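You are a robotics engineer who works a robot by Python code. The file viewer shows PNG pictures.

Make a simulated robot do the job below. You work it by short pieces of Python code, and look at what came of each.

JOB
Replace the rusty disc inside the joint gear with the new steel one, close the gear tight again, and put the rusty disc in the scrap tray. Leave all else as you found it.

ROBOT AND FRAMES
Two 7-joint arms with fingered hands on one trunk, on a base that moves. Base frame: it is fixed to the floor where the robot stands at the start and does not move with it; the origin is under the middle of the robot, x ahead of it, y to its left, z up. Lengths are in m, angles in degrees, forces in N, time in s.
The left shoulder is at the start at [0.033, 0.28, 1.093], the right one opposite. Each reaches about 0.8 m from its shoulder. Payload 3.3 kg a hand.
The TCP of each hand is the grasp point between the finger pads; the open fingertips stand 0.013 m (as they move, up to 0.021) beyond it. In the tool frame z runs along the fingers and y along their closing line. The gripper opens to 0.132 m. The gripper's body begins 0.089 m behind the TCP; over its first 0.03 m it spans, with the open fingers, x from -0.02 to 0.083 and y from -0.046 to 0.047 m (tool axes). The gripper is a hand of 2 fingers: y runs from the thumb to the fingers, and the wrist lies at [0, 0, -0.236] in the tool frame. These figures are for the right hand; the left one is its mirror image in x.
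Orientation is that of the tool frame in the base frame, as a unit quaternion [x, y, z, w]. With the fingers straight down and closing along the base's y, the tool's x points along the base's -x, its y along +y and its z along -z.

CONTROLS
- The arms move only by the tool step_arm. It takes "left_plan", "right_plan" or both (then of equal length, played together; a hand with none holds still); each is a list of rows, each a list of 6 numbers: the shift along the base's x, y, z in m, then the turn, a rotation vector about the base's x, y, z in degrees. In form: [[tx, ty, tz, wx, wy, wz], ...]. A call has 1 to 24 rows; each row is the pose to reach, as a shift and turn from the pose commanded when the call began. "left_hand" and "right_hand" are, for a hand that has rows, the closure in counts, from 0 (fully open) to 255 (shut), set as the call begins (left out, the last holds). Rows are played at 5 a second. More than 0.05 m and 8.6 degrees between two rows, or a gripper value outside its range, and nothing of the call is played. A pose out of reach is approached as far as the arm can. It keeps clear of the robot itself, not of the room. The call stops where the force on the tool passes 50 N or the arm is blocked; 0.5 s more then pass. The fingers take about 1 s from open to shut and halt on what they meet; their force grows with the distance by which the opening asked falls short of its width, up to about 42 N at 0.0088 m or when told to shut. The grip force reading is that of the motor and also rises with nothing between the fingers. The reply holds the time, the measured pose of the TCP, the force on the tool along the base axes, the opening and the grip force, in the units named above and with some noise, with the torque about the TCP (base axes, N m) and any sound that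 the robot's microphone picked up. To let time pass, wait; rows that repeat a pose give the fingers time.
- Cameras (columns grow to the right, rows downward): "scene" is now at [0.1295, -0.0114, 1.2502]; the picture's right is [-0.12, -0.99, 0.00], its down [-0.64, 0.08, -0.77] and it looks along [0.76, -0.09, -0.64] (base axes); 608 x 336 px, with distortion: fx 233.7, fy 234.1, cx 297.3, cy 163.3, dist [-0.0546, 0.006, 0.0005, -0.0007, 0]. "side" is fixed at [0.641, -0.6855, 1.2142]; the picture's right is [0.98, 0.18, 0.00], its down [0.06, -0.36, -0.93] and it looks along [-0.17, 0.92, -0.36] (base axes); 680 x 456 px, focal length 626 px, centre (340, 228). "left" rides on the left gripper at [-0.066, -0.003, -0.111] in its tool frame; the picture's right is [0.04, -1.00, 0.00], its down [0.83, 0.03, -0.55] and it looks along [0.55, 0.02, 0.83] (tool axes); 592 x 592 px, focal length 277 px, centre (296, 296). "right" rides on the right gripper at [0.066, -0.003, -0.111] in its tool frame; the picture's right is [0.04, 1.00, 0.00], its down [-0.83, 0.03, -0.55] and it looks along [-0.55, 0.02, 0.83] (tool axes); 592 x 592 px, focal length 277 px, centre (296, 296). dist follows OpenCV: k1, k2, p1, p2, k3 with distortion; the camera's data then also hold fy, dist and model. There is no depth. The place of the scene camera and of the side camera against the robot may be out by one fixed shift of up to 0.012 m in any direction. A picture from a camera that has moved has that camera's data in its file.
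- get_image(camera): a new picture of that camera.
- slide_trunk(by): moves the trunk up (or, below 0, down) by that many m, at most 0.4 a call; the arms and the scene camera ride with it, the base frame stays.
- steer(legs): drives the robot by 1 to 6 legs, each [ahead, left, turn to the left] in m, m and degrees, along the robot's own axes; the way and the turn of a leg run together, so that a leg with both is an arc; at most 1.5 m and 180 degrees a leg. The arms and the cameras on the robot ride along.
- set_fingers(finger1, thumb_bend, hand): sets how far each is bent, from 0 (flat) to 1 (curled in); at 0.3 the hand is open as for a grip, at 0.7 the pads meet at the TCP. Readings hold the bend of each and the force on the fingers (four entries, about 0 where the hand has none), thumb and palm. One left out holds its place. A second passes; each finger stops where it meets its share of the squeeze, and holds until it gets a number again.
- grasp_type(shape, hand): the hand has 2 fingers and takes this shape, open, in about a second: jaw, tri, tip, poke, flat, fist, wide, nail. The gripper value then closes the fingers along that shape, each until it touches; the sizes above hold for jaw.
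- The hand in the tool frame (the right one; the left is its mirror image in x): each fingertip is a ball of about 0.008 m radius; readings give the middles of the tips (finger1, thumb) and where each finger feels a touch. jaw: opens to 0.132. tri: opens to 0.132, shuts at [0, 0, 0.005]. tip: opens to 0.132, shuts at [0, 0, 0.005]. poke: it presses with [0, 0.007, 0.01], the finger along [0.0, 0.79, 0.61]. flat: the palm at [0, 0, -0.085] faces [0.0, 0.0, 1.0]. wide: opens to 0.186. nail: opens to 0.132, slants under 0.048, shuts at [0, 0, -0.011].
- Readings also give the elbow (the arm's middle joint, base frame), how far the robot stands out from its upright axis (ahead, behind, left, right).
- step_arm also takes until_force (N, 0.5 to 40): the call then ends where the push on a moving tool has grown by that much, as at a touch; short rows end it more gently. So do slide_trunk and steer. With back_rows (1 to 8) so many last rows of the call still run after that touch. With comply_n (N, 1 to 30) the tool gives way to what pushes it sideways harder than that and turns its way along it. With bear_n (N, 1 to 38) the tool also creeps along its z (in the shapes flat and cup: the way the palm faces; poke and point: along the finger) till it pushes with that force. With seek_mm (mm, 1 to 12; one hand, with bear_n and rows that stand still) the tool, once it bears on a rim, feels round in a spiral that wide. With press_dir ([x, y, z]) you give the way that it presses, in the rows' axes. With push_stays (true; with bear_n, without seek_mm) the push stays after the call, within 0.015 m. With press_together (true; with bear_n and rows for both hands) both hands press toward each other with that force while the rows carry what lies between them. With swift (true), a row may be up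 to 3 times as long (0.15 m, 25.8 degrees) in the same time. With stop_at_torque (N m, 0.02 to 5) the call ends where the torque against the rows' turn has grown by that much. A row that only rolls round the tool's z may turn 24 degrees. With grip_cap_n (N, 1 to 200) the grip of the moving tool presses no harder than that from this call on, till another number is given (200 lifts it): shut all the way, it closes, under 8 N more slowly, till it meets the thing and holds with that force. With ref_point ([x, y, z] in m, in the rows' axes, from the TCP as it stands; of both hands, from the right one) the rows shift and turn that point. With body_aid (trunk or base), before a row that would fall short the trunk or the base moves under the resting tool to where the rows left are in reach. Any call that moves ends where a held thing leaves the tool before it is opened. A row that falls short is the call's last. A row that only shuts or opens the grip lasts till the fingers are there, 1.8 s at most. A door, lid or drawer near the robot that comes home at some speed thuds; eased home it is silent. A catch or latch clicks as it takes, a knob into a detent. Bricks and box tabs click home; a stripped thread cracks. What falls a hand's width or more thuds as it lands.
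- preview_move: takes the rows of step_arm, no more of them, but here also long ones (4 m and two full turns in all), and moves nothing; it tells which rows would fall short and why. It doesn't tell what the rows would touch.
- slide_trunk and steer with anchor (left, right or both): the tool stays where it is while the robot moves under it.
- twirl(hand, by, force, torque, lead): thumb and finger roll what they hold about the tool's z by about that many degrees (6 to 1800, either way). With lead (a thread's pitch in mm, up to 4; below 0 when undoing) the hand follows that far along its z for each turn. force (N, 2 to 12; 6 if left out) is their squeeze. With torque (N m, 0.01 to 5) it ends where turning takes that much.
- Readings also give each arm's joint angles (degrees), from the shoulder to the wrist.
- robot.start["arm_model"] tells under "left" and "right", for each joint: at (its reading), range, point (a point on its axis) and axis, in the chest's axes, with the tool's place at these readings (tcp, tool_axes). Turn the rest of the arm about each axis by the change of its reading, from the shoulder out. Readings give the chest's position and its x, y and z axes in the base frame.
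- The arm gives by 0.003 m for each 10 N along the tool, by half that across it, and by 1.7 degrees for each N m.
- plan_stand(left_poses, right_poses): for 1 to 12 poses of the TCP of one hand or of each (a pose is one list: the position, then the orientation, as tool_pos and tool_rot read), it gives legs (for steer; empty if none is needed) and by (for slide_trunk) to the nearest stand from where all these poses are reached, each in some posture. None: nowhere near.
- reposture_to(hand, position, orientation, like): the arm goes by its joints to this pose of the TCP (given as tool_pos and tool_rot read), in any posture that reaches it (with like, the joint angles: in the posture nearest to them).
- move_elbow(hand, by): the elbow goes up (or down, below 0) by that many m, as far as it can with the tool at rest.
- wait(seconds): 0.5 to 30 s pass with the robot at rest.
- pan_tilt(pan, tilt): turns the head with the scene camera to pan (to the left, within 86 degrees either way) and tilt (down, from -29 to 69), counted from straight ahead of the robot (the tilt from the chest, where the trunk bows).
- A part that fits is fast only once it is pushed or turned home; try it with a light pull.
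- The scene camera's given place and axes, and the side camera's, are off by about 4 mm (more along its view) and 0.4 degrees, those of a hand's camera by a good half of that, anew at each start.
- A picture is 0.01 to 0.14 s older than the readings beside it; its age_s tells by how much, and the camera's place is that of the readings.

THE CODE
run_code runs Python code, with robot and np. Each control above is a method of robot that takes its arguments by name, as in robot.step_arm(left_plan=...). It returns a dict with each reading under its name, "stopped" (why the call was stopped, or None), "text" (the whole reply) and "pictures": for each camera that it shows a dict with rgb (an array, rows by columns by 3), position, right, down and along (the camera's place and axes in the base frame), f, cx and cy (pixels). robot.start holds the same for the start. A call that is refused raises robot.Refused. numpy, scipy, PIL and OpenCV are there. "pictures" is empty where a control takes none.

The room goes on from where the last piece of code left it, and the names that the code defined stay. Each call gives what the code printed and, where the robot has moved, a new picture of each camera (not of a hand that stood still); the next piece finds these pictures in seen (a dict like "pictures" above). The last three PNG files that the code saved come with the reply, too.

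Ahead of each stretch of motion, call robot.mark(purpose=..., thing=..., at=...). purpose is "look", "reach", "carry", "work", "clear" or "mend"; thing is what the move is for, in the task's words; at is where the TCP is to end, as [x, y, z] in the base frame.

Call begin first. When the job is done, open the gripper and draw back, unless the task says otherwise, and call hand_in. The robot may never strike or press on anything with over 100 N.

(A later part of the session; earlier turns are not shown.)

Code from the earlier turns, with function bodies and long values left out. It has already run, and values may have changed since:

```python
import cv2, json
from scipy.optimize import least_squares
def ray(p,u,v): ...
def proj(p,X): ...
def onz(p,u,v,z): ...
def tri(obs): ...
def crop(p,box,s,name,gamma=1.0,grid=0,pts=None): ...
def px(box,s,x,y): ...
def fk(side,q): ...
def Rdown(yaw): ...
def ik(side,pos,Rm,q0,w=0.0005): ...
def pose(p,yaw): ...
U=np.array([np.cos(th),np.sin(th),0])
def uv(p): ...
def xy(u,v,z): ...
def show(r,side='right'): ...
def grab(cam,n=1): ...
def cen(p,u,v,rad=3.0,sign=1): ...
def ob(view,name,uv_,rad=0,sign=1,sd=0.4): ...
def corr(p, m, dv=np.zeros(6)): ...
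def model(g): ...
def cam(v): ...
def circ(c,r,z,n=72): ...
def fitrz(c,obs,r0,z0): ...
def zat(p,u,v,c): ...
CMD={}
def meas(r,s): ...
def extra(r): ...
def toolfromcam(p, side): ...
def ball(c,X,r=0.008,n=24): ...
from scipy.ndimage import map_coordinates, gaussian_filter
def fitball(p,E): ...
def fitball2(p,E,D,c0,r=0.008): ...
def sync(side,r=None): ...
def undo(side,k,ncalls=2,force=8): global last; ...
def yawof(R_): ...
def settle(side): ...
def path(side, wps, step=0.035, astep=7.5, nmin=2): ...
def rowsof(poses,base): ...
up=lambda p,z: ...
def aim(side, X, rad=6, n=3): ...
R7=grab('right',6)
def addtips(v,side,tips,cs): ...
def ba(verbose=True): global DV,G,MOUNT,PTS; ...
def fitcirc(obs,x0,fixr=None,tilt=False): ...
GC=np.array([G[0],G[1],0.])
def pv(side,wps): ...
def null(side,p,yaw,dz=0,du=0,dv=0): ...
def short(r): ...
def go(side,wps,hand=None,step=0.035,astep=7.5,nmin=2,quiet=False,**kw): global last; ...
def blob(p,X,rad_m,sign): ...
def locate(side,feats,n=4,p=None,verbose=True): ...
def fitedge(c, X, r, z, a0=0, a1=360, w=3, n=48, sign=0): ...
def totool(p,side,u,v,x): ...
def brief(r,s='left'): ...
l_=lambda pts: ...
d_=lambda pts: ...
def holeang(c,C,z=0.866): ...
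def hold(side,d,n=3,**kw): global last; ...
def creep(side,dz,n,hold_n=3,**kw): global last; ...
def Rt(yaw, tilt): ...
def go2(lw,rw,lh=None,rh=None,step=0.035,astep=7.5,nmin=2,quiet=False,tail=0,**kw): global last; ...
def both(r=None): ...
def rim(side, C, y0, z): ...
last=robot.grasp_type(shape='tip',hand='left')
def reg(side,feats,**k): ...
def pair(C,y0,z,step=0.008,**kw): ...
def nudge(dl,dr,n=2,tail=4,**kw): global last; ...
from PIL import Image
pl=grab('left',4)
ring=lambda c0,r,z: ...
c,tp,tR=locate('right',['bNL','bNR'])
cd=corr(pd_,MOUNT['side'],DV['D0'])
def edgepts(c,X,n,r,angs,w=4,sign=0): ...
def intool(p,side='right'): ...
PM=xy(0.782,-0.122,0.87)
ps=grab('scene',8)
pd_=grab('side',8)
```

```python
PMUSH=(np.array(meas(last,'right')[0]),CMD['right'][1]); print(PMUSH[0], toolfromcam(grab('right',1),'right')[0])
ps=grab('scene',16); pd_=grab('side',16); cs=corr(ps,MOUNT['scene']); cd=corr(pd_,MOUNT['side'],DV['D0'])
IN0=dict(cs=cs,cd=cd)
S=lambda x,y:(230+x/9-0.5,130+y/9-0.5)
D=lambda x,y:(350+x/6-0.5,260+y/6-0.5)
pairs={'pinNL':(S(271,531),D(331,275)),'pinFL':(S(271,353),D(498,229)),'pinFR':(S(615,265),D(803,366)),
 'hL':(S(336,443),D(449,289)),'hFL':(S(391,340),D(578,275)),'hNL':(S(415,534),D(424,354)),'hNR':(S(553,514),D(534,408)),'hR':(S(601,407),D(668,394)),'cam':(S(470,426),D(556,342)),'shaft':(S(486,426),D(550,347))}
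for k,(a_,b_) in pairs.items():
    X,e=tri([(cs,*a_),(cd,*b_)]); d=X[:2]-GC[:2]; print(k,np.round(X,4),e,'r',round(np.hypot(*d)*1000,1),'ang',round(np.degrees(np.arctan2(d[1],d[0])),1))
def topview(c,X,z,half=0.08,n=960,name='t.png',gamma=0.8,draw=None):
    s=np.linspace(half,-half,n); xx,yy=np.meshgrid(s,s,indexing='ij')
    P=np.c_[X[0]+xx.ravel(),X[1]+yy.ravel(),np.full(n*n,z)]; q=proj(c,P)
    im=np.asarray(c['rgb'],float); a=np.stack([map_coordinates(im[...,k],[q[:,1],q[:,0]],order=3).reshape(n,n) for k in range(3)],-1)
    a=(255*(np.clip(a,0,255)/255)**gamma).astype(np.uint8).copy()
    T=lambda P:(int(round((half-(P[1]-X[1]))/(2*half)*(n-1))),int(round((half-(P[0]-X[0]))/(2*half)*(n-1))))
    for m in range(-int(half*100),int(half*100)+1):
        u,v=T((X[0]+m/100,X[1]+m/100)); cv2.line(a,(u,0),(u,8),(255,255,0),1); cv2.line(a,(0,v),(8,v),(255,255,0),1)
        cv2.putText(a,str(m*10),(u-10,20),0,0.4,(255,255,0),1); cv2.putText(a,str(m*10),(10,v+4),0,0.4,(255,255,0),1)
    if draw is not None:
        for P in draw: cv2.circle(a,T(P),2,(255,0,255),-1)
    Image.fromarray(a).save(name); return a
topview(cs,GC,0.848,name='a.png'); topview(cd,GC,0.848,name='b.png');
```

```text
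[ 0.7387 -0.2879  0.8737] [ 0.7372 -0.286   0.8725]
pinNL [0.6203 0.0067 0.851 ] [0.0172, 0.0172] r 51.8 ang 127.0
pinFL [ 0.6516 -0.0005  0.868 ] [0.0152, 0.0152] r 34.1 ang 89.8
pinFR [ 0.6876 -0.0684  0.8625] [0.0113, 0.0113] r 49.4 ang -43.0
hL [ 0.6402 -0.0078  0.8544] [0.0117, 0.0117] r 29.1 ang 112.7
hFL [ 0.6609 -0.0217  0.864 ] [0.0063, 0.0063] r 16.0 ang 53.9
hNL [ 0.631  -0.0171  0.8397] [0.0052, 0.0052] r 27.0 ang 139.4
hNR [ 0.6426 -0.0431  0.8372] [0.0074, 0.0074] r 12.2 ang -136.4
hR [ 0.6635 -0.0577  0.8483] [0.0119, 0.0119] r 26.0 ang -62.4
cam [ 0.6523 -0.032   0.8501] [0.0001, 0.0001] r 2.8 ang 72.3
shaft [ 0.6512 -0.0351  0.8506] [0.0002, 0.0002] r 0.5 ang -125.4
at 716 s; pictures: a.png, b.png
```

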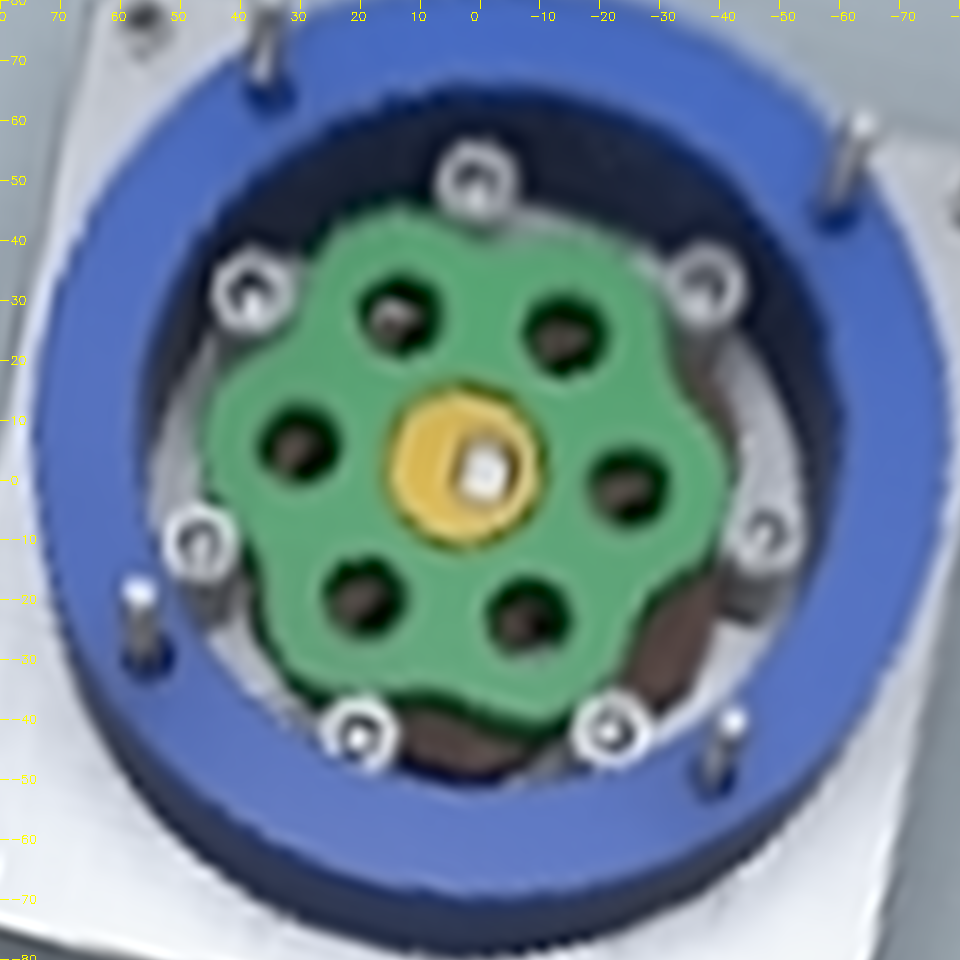

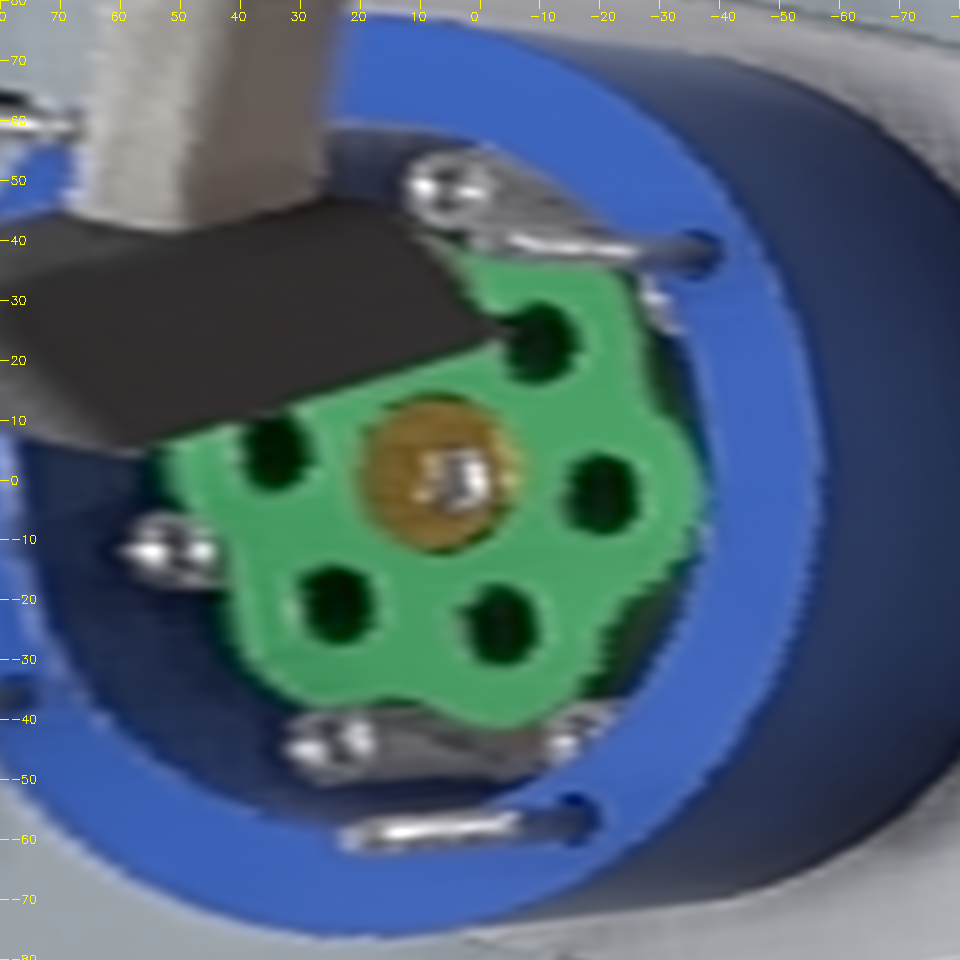

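```python
print(type(R7), R7.keys() if hasattr(R7,'keys') else '')
c7=corr(R7,MOUNT['right'])
topview(c7,np.array([0.603,-0.267]),0.828,name='a.png',half=0.06)
topview(cs,np.array([0.603,-0.267]),0.828,name='b.png',half=0.06)
topview(cd,np.array([0.603,-0.267]),0.828,name='c.png',half=0.06);
print(c7['position'])
```

```text
<class 'dict'> dict_keys(['position', 'right', 'down', 'along', 'f', 'cx', 'cy', 'age_s', 'rgb', 'sd', 'keys'])
[ 0.5399 -0.2206  1.0829]
at 716 s; pictures: a.png, b.png, c.png
```

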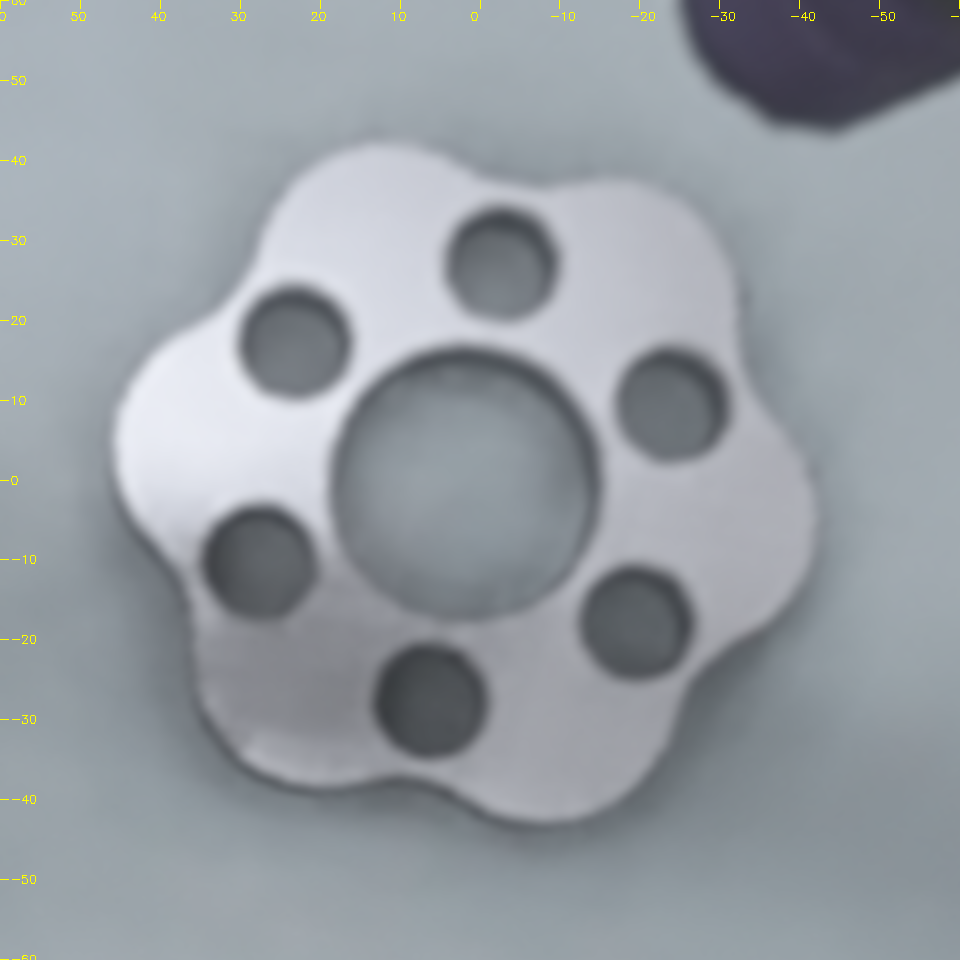

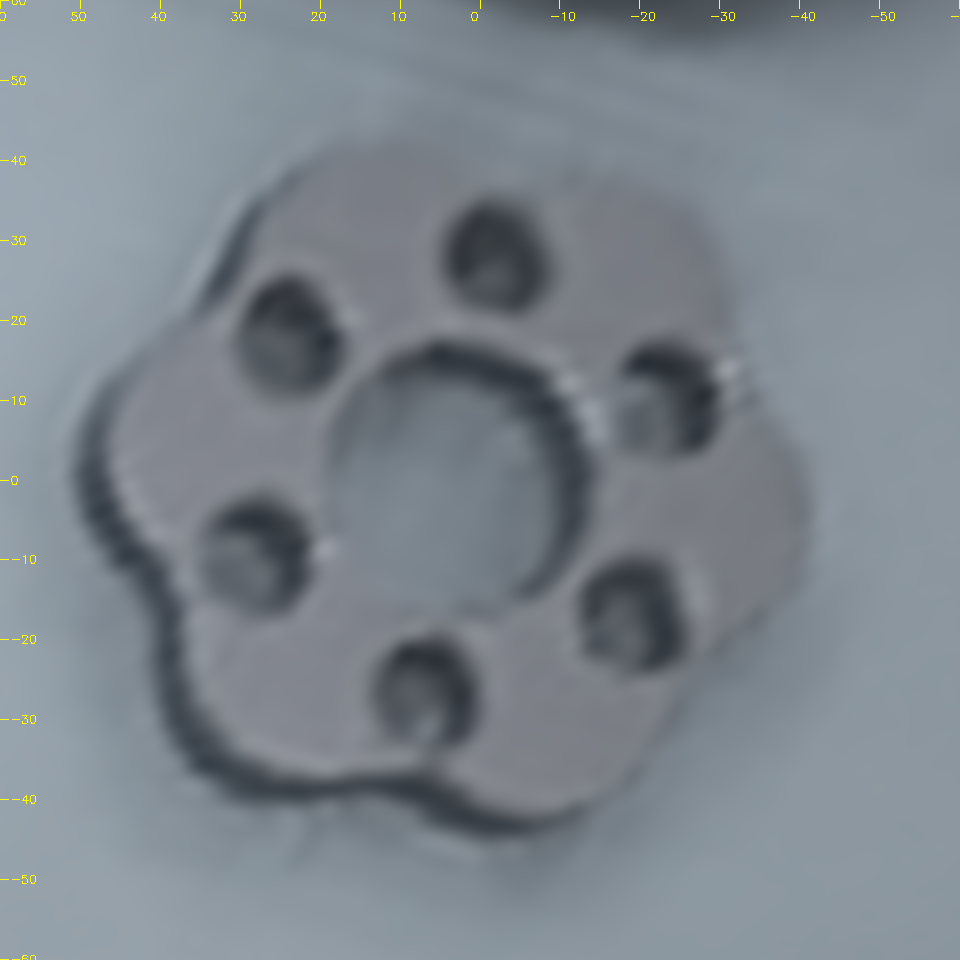

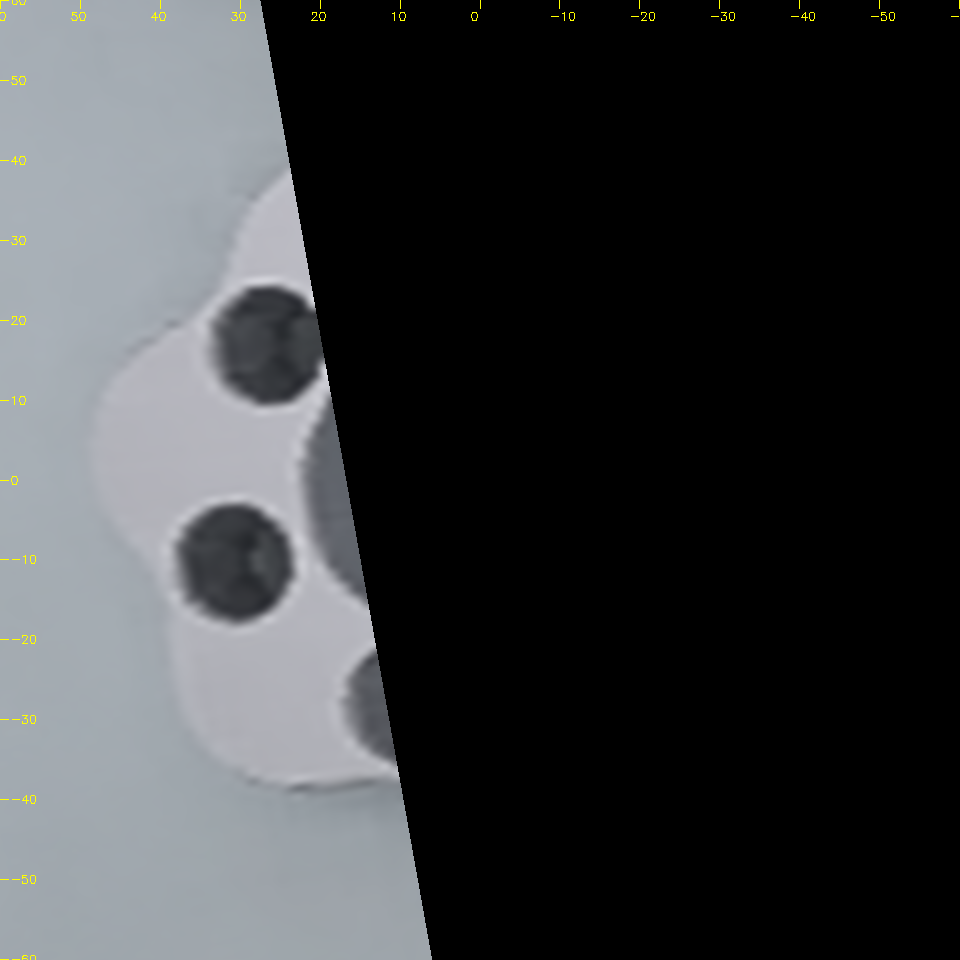

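```python
def toolpt(side,u,v,x):
    q=intool(seen_any[side],side); o,d=ray(q,u,v)
    # frame: yaw 0, straight down: tool x = -X
    t=(-x-o[0])/d[0]; P=o+t*d; return np.round([P[1]*1000,-P[2]*1000],1)
seen_any={'right':grab('right',2),'left':pl}
for nm,pts in {'gap65':{'ballT':(397/2,546/2,0),'dipT':(338/2,558/2,.0095),'pipT':(176/2,660/2,.0115),'ballF':(746/2,559/2,0),'dipF':(826/2,570/2,.0095),'pipF':(932/2,680/2,.0115)},
               'gap45':{'dipT':(217/3+120,662/3+60,.0095),'dipF':(824/3+120,667/3+60,.0095),'pipF':(990/3+120,822/3+60,.0115),'pipT':(109,328,.0115)}}.items():
    print(nm,{k:toolpt('right',*v).tolist() for k,v in pts.items()})
print('open',{k:toolpt('left',*v).tolist() for k,v in {'ball1':(289/2,575/2,0),'dip1':(250/2,592/2,-.0095),'pip1':(215/2,702/2,-.0115),'ball2':(922/2,550/2,0),'dip2':(963/2,564/2,-.0095),'pip2':(995/2,672/2,-.0115)}.items()})
ps=grab('scene',8); crop(ps,(345,55,435,135),12,'a.png',gamma=0.6); crop(ps,(60,85,215,200),7,'b.png',gamma=0.6)
```

```text
gap65 {'ballT': [-42.7, 4.6], 'dipT': [-46.5, -17.5], 'pipT': [-56.9, -50.5], 'ballF': [41.0, 3.4], 'dipF': [50.7, -16.5], 'pipF': [53.7, -50.8]}
gap45 {'dipT': [-37.2, -18.3], 'dipF': [43.7, -14.8], 'pipF': [50.1, -48.3], 'pipT': [-51.5, -49.4]}
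open {'ball1': [73.0, 2.4], 'dip1': [67.3, -19.3], 'pip1': [54.9, -51.4], 'ball2': [-75.5, 4.2], 'dip2': [-69.8, -17.6], 'pip2': [-55.9, -49.8]}
at 716 s; pictures: a.png, b.png
```

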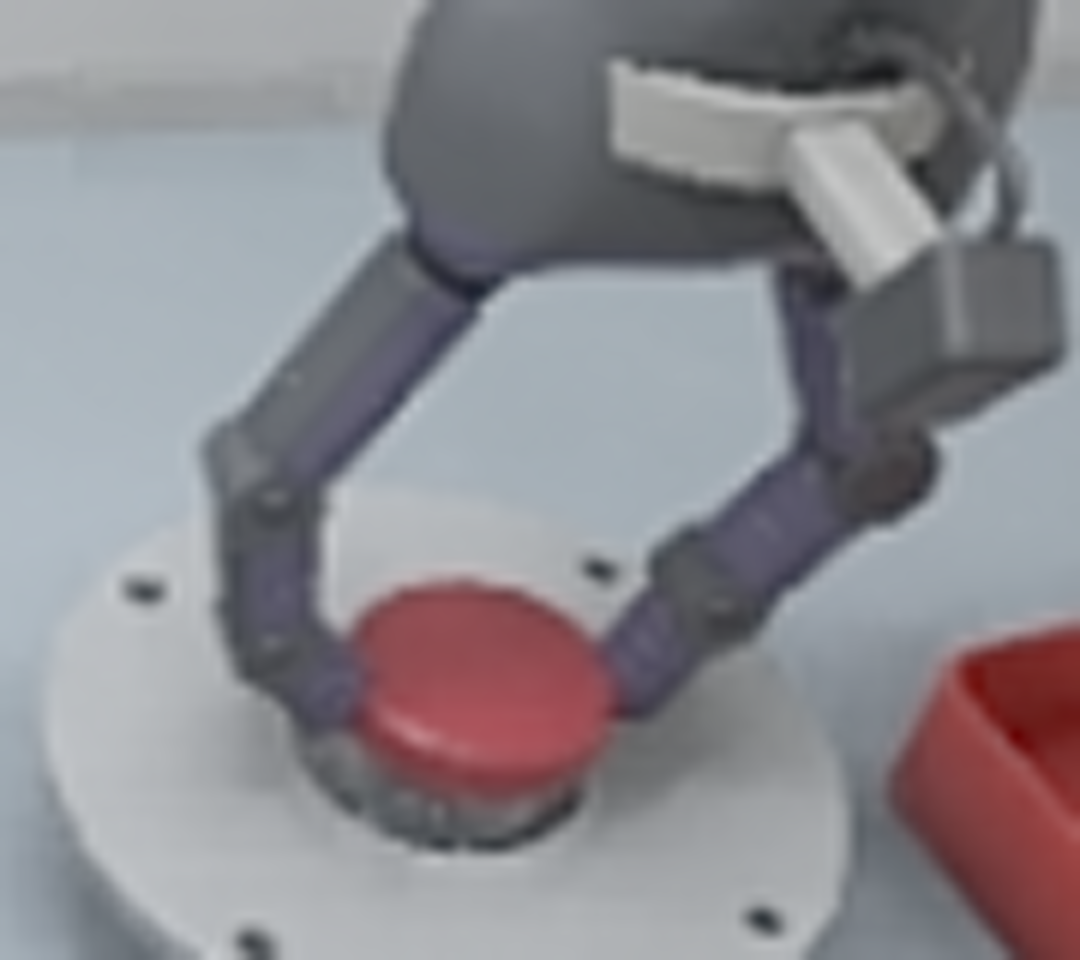

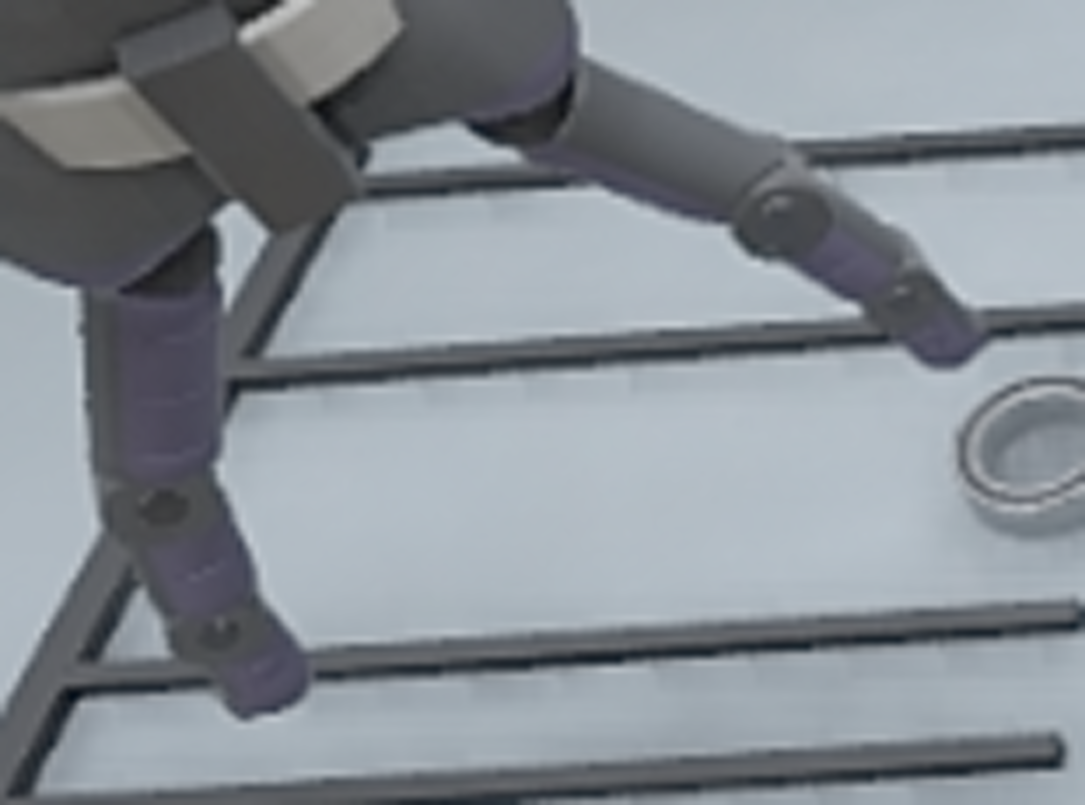

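```python
robot.mark(purpose='clear',thing='hub and cover, left standing on the table',at=xy(0.66,-0.125,0.93).tolist())
CMD['right']=(PMUSH[0].copy(),CMD['right'][1])
hold('right',[0,0,0],1,right_hand=128)
GD=np.array([0.6522,-0.0315])
robot.mark(purpose='reach',thing='green disc',at=[GD[0],GD[1],0.858])
CMD['left']=(meas(last,'left')[0],CMD['left'][1])
go2([(np.array([0.662,0.02,0.935]),-6),(np.r_[GD,0.905],-11)],[(xy(0.778,-0.122,0.915),None),(xy(0.66,-0.125,0.93),None)],lh=178,grip_cap_n=8)
c=reg('left',['bNL','bNR','bFL','bFR'],n=6)
topview(c,GC,0.850,half=0.065,name='a.png');
```

```text
717.5 pos [0.7388, -0.2874, 0.8738] rpy [ -0.3   0.2 -12.5] mF [0.42, -0.17, -0.46] T [0.01, 0.01, 0.02] gap 0.0656 grip 0.0 ff 0.0 0.0
     tips [[0.0, 41.1, 4.9], [-0.5, -40.7, 4.2]] touch [] None
720.1 left uv [0.6452 0.1076 0.9049] Fuv [-0.7 -0.6  0. ] T [0.0, 0.03, 0.02] gap 0.0406 ff 0.0 0.0 touch [] None
720.1 right uv [ 0.6582 -0.1256  0.9286] Fuv [-0.1 -0.6  0. ] T [0.0, -0.01, 0.01] gap 0.0655 ff 0.0 0.0 touch [] None
loc dv [-0.  -1.5  0.2 -0.1  0.2  0.2] res [-3.2  0.2  1.6 -0.1  0.2  0.  -0.1 -0. ] tool [ 0.6524 -0.032   0.9048]
at 720 s; pictures: scene, right, left, side, a.png
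```

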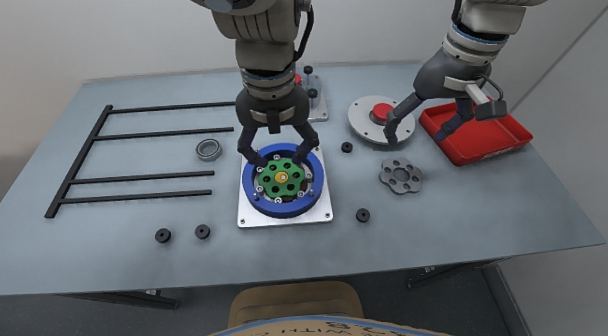

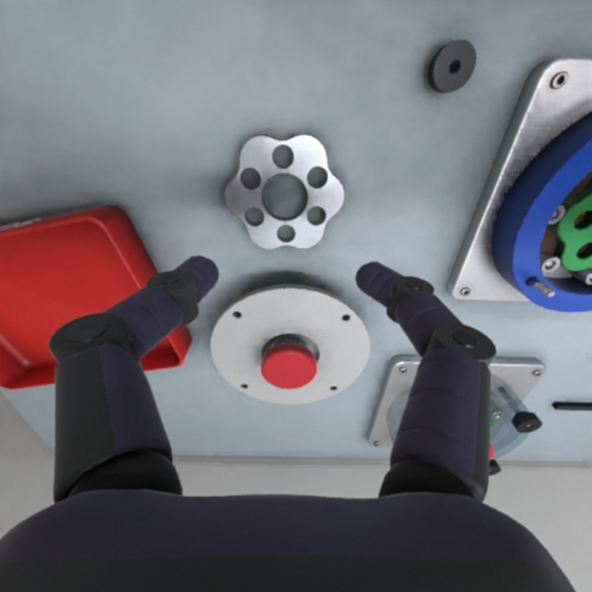

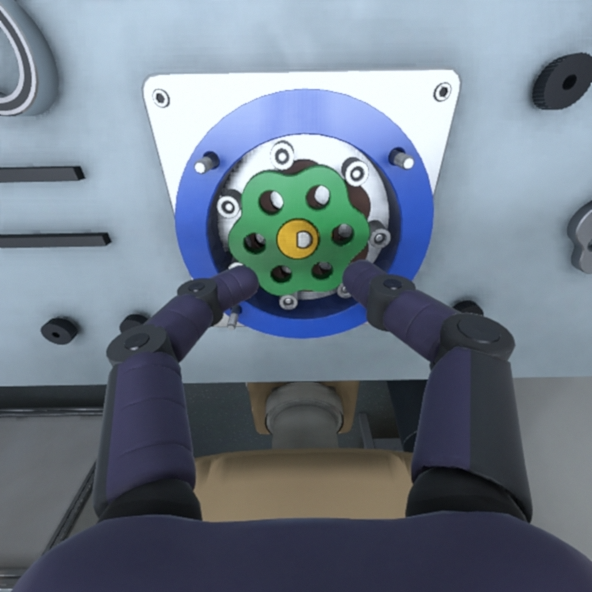

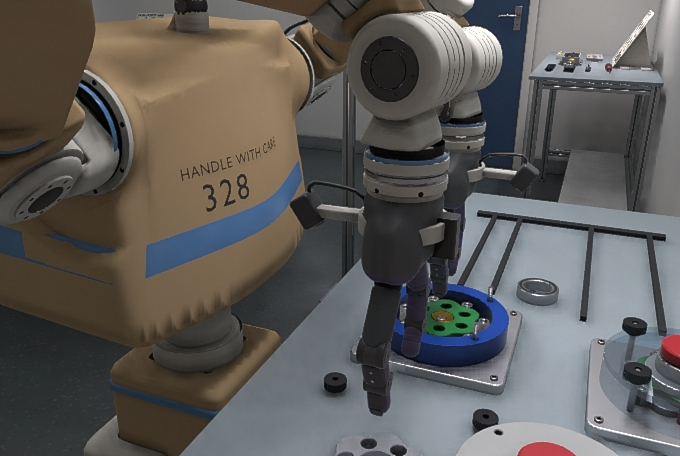

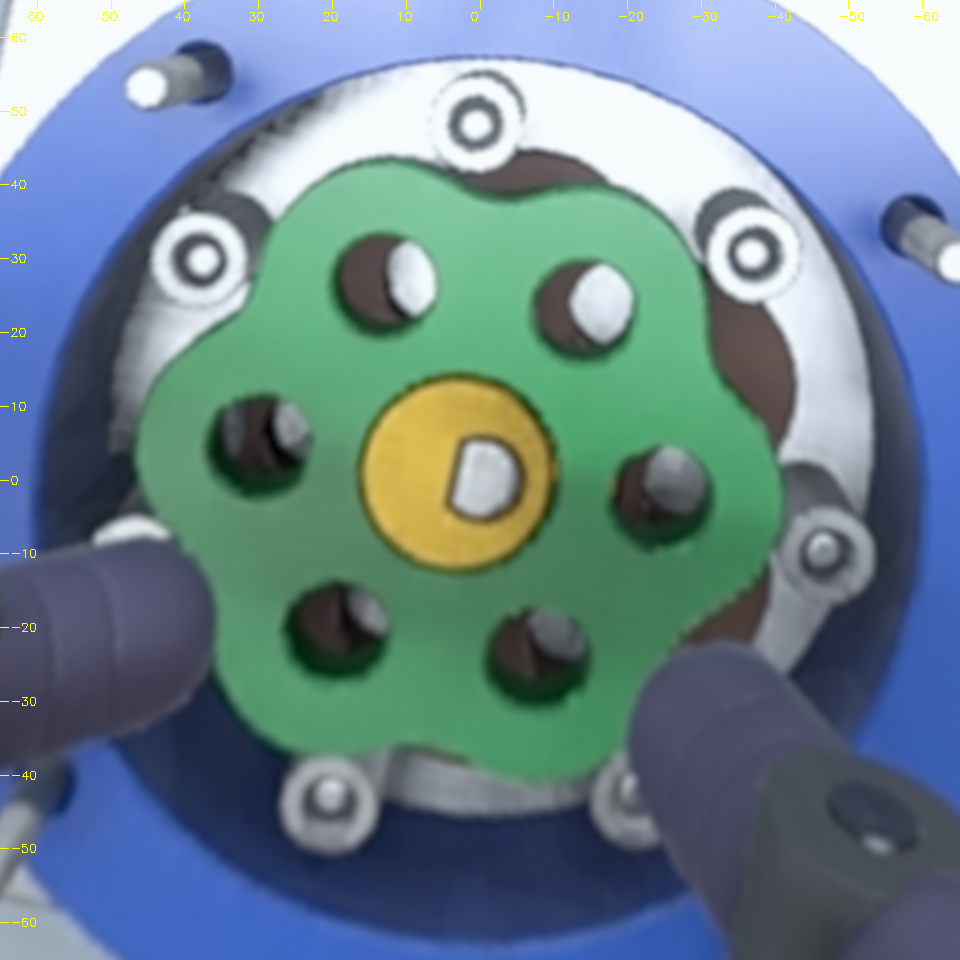

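```python
c=reg('left',['bFL','bFR','nFL','nFR'],n=12); L_IN=c
pr_=grab('right',12); R_NEW=pr_
cs=corr(grab('scene',12),MOUNT['scene']); cd=corr(grab('side',12),MOUNT['side'],DV['D0'])
def fitholes(c,C0,a0,z,R=0.028,r=0.007,ks=range(6),w=2,sign=0):
    H=[]
    for k in ks:
        a_=np.radians(a0+60*k); X=np.array([C0[0]+R*np.cos(a_),C0[1]+R*np.sin(a_)])
        for it in range(2):
            e,res=fitedge(c,X,r,z,w=w,n=36,sign=sign); X=e[:2]
        H.append(np.r_[e,res,k])
    H=np.array(H)
    f=lambda x:np.r_[H[:,0]-x[0]-x[3]*np.cos(np.radians(x[2]+60*H[:,4])),H[:,1]-x[1]-x[3]*np.sin(np.radians(x[2]+60*H[:,4]))]*1000
    s=least_squares(f,[C0[0],C0[1],a0,R],x_scale=[1e-3,1e-3,1,1e-3],loss='soft_l1',f_scale=0.2)
    print('centre',np.round(s.x[:2],5),'relGC',np.round((s.x[:2]-GC[:2])*1000,2),'ang',round(s.x[2],2),'R',round(s.x[3]*1000,2),'r',np.round(H[:,2]*1000,2),'res',np.round(s.fun,2))
    return s.x,H
# greenness image for robust edges
def chan(c,f):
    q=dict(c); im=np.asarray(c['rgb'],float); g=f(im); q['rgb']=np.repeat(g[...,None],3,2); return q
gr=lambda im:im[...,1]-0.5*(im[...,0]+im[...,2])
for z in (0.849,0.850,0.851):
    print(z); fitholes(chan(c,gr),GD,19,z,sign=1); fitholes(chan(cs,gr),GD,19,z,sign=1,w=3)
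    ye=lambda im:im[...,0]-im[...,2]
    print('  cam L',fitedge(chan(c,ye),GD,0.0127,z,w=2,sign=-1),'S',fitedge(chan(cs,ye),GD,0.0127,z,w=3,sign=-1),'D',fitedge(chan(cd,ye),GD,0.0127,z,w=4,sign=-1))
topview(c,GC,0.850,half=0.025,name='a.png',gamma=1);
```

```text
loc dv [-0.1 -1.4  0.3 -0.3 -0.   0. ] res [ 0.4 -0.1 -0.1 -0.3 -0.3  0.2  0.2  0.2] tool [ 0.6523 -0.0319  0.9049]
0.849
centre [ 0.6522 -0.0319] relGC [0.72 2.71] ang 22.4 R 27.58 r [6.93 6.75 6.71 6.85 6.86 6.79] res [-0.05  0.04 -0.04 -0.14  0.17  0.04 -0.25  0.02  0.01  0.04  0.    0.1 ]
centre [ 0.6528 -0.0318] relGC [1.35 2.89] ang 22.4 R 27.58 r [6.23 5.95 5.91 5.97 6.2  6.21] res [-0.11 -0.04  0.24 -0.11 -0.03  0.13  0.1  -0.17  0.44 -0.27  0.08 -0.05]
  cam L (array([ 0.6519, -0.0314,  0.013 ]), np.float64(0.0644507955974592)) S (array([ 0.653 , -0.032 ,  0.0129]), np.float64(0.060381411985001646)) D (array([ 0.6524, -0.0288,  0.013 ]), np.float64(0.2566328807860593))
0.85
centre [ 0.6526 -0.032 ] relGC [1.11 2.63] ang 22.38 R 27.41 r [6.88 6.71 6.67 6.79 6.83 6.74] res [-0.05  0.04 -0.04 -0.14  0.17  0.03 -0.24  0.01  0.01  0.05 -0.02  0.12]
centre [ 0.6522 -0.0316] relGC [0.73 2.99] ang 22.39 R 27.52 r [6.22 5.94 5.92 5.93 6.18 6.2 ] res [-0.1  -0.04  0.23 -0.13 -0.02  0.13  0.08 -0.19  0.43 -0.22  0.06 -0.03]
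  cam L (array([ 0.6523, -0.0315,  0.0129]), np.float64(0.06428862089183277)) S (array([ 0.6523, -0.0319,  0.0128]), np.float64(0.05968815176078061)) D (array([ 0.6524, -0.0305,  0.0129]), np.float64(0.21926617129603906))
0.851
centre [ 0.653  -0.0321] relGC [1.52 2.56] ang 22.38 R 27.25 r [6.83 6.66 6.64 6.76 6.78 6.7 ] res [-0.05  0.03 -0.03 -0.13  0.16  0.03 -0.24  0.03 -0.    0.05 -0.01  0.1 ]
centre [ 0.6516 -0.0316] relGC [0.12 3.09] ang 22.36 R 27.45 r [6.2  5.93 5.88 5.88 6.17 6.19] res [-0.11 -0.04  0.24 -0.18 -0.01  0.15  0.09 -0.22  0.4  -0.22  0.09 -0.05]
  cam L (array([ 0.6527, -0.0316,  0.0128]), np.float64(0.05819873685647837)) S (array([ 0.6517, -0.0318,  0.0128]), np.float64(0.06638093409874583)) D (array([ 0.6524, -0.0322,  0.0128]), np.float64(0.19088452239791714))
at 720 s; pictures: a.png
```

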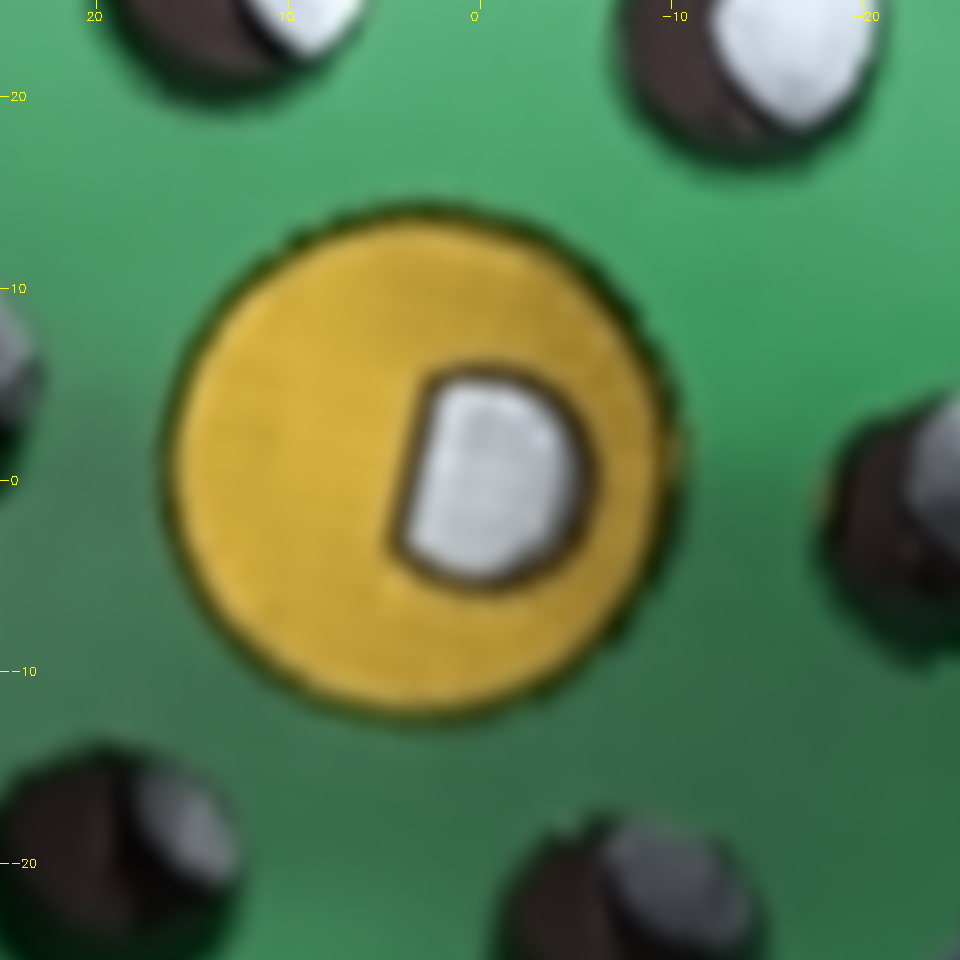

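```python
GD=np.array([0.6524,-0.0319]); GANG=22.4; CAM0=np.array([0.6523,-0.0315])
print(last['left_fingertips'],(CMD['left'][1]*Rdown(0).inv()).as_euler('xyz',degrees=True))
go('left',[(np.r_[GD,0.869],-7.6)],step=0.012)
c=reg('left',['bFL','bFR','nFL','nFR'])
d=np.r_[GD,0.855]
go('left',[(d,-7.6)],step=0.002,until_force=3)
hold('left',[0,0,0],2) if False else None
brief(last)
c,tp,tR=locate('left',['bFL','bFR','nFL','nFR'])
crop(c,(170,150,430,350),4.5,'a.png',gamma=0.7)
pd_=grab('side',8); crop(pd_,(390,260,500,360),10,'b.png',gamma=0.6)
```

```text
[[0.0002, 0.0281, 0.0046], [0.0002, -0.0279, 0.0041]] [ -0.3058   0.0104 -10.9993]
t 721.6 stopped None
left pos [ 0.6531 -0.0316  0.8691] rpy [-0.2 -0.  -7.5] F [-0.2, -0.7, 1.2] T [0.0, 0.04, -0.02] gap 0.0406 grip 0.1
   q [127.8, -10.4, -111.7, 91.2, -60.6, 32.4, -71.3] tips [[0.0002, 0.0281, 0.0046], [0.0002, -0.0279, 0.0041]] ff [0.0, 0.1, 0.0, 0.0, 0.1, 0.0]
   err mm [0.7 0.3 0.1] ['stops so far: 6, the hardest at 70 N']
loc dv [-0.6 -0.6 -0.4 -0.2 -0.1  0.1] res [ 0.7 -0.2 -0.3 -0.6 -0.2  0.2  0.1  0.3] tool [ 0.6522 -0.0315  0.8695]
t 723.7 stopped stopped in row 8 (left hand): the force on the tool changed by as much as was asked; the commanded pose now lies on the row's line, as far along as the tool got
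left pos [ 0.6527 -0.0323  0.8598] rpy [-0.1 -0.  -7.6] F [-1.5, 0.6, 1.5] T [0.09, -0.04, 0.0] gap 0.0378 grip 0.1
   q [126.5, -10.7, -112.4, 91.3, -60.1, 31.2, -71.3] tips [[0.0009, 0.0272, 0.0051], [-0.0006, -0.0283, 0.0045]] ff [1.7, 0.1, 0.0, 0.0, 1.8, 0.0]
   err mm [ 0.3 -0.4  4.8] ['stops so far: 6, the hardest at 70 N', "stopped in row 8 (left hand): the force on the tool changed by as much as was asked; the commanded pose now lies on the row's line, as far along as the tool got"]
   723.7 z 0.8598 F [-1.5, 0.6, 1.5] T [0.09, -0.04, 0.0] gap 0.0378 tipz [0.0051, 0.0045] touch [[-0.0023, 0.0334, 0.01], [-0.0025, -0.033, 0.0101]] stopped in row 8 (left hand): the force on the tool changed by as much as was asked; the commanded pose now lies on the row's line, as far along as the tool got
loc dv [-0.3 -0.1  0.  -0.1  0.  -0.2] res [ 0.9 -0.3 -0.4 -0.3 -0.4  0.1  0.2  0.5] tool [ 0.6526 -0.0312  0.8602]
at 724 s; pictures: scene, left, side, a.png, b.png
```

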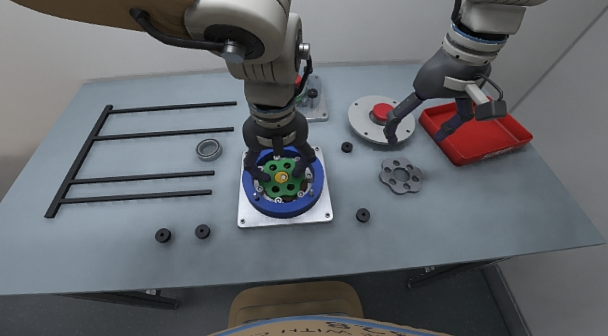

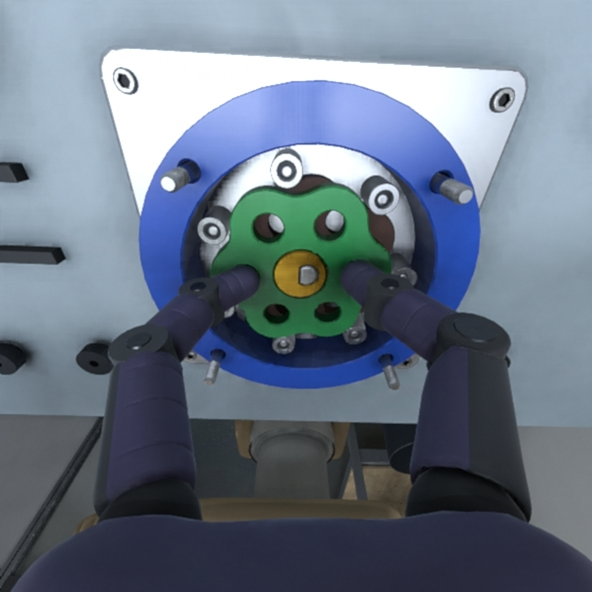

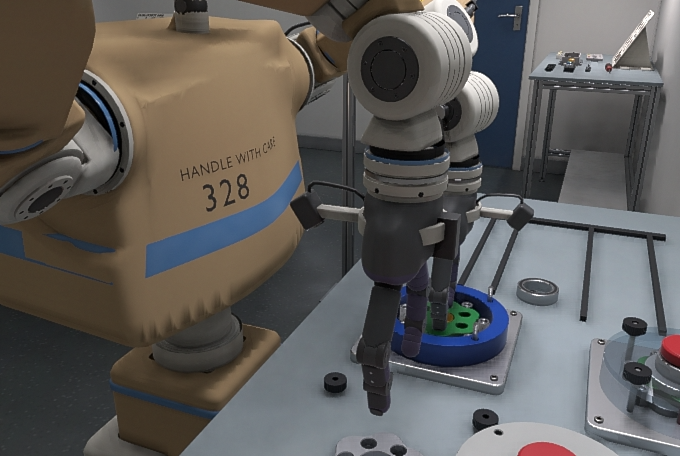

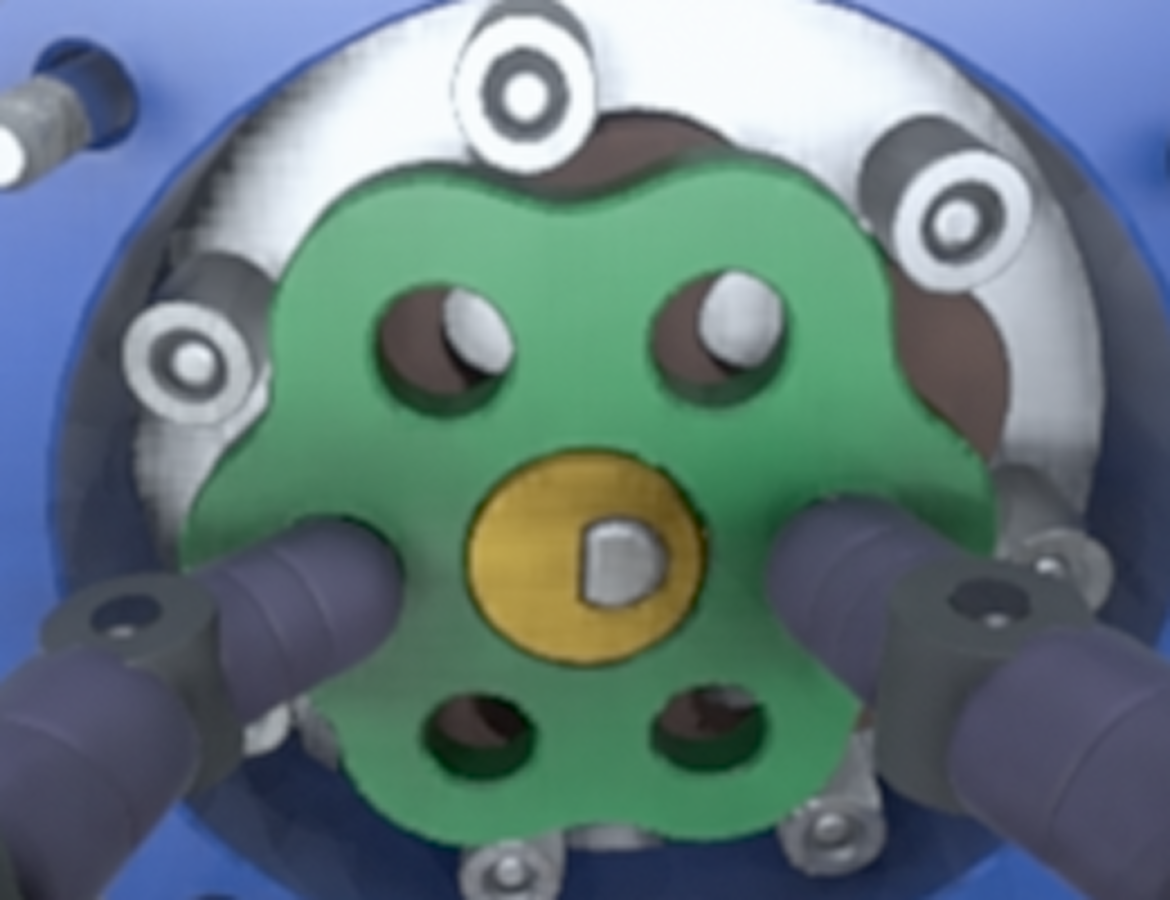

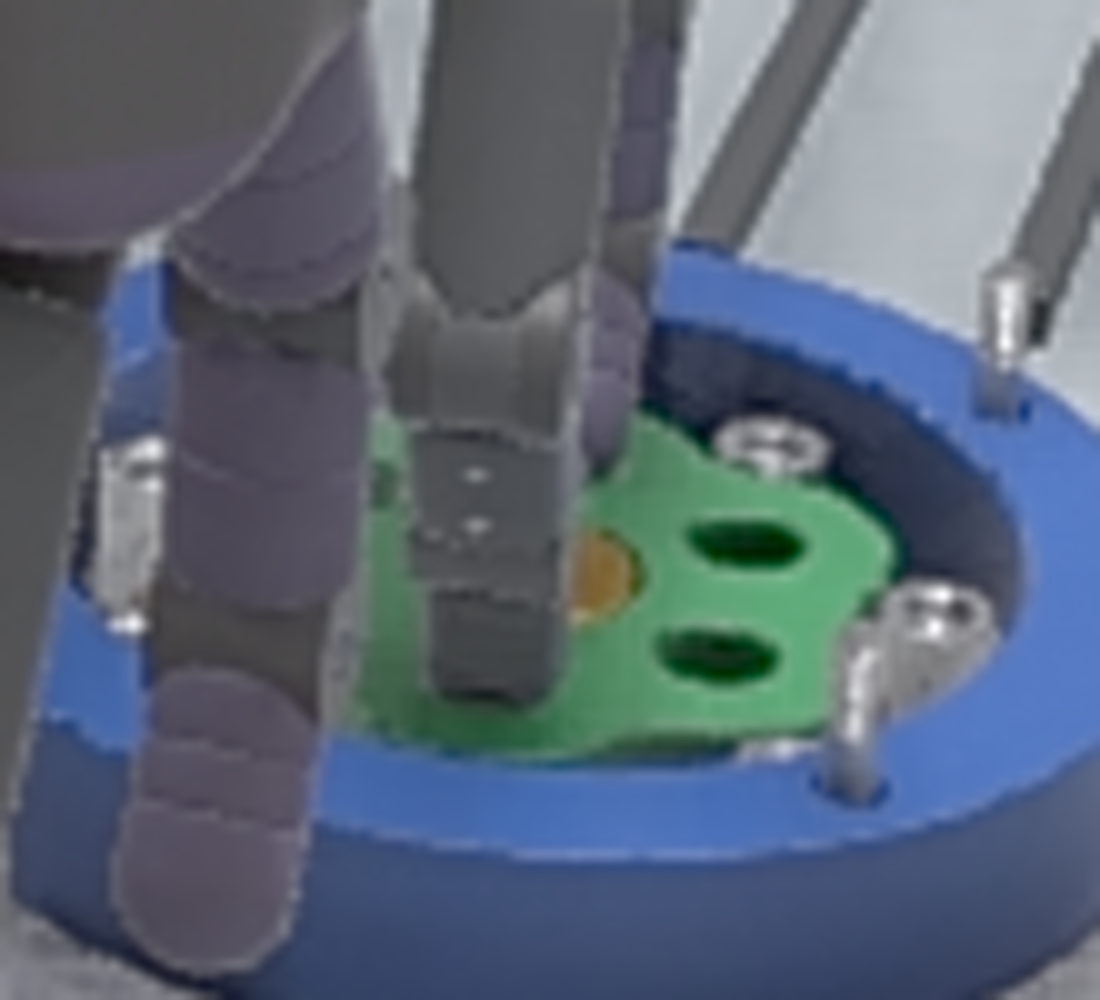

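```python
hold('left',[0,0,0],8,left_hand=194,grip_cap_n=10,bear_n=4)
c,tp,tR=locate('left',['bFL','bFR','nFL','nFR'])
crop(c,(170,150,430,350),4.5,'a.png',gamma=0.7)
```

```text
726.2 pos [0.6531, -0.0319, 0.8603] rpy [-0.2 -0.  -7.5] mF [-1.01, 1.44, 4.68] T [-0.04, 0.01, -0.01] gap 0.03 grip 2.4 ff 4.3 4.2
     tips [[-0.2, 21.7, 4.8], [0.0, -21.9, 3.9]] touch [[-2.4, 19.4, 12.0], [0.0, -21.4, 10.9]] None
loc dv [-0.5 -0.5 -0.8 -0.1  0.  -0. ] res [ 1.  -0.1 -0.5 -0.4 -0.2  0.   0.2  0.4] tool [ 0.653  -0.0307  0.8607]
at 726 s; pictures: scene, left, side, a.png
```

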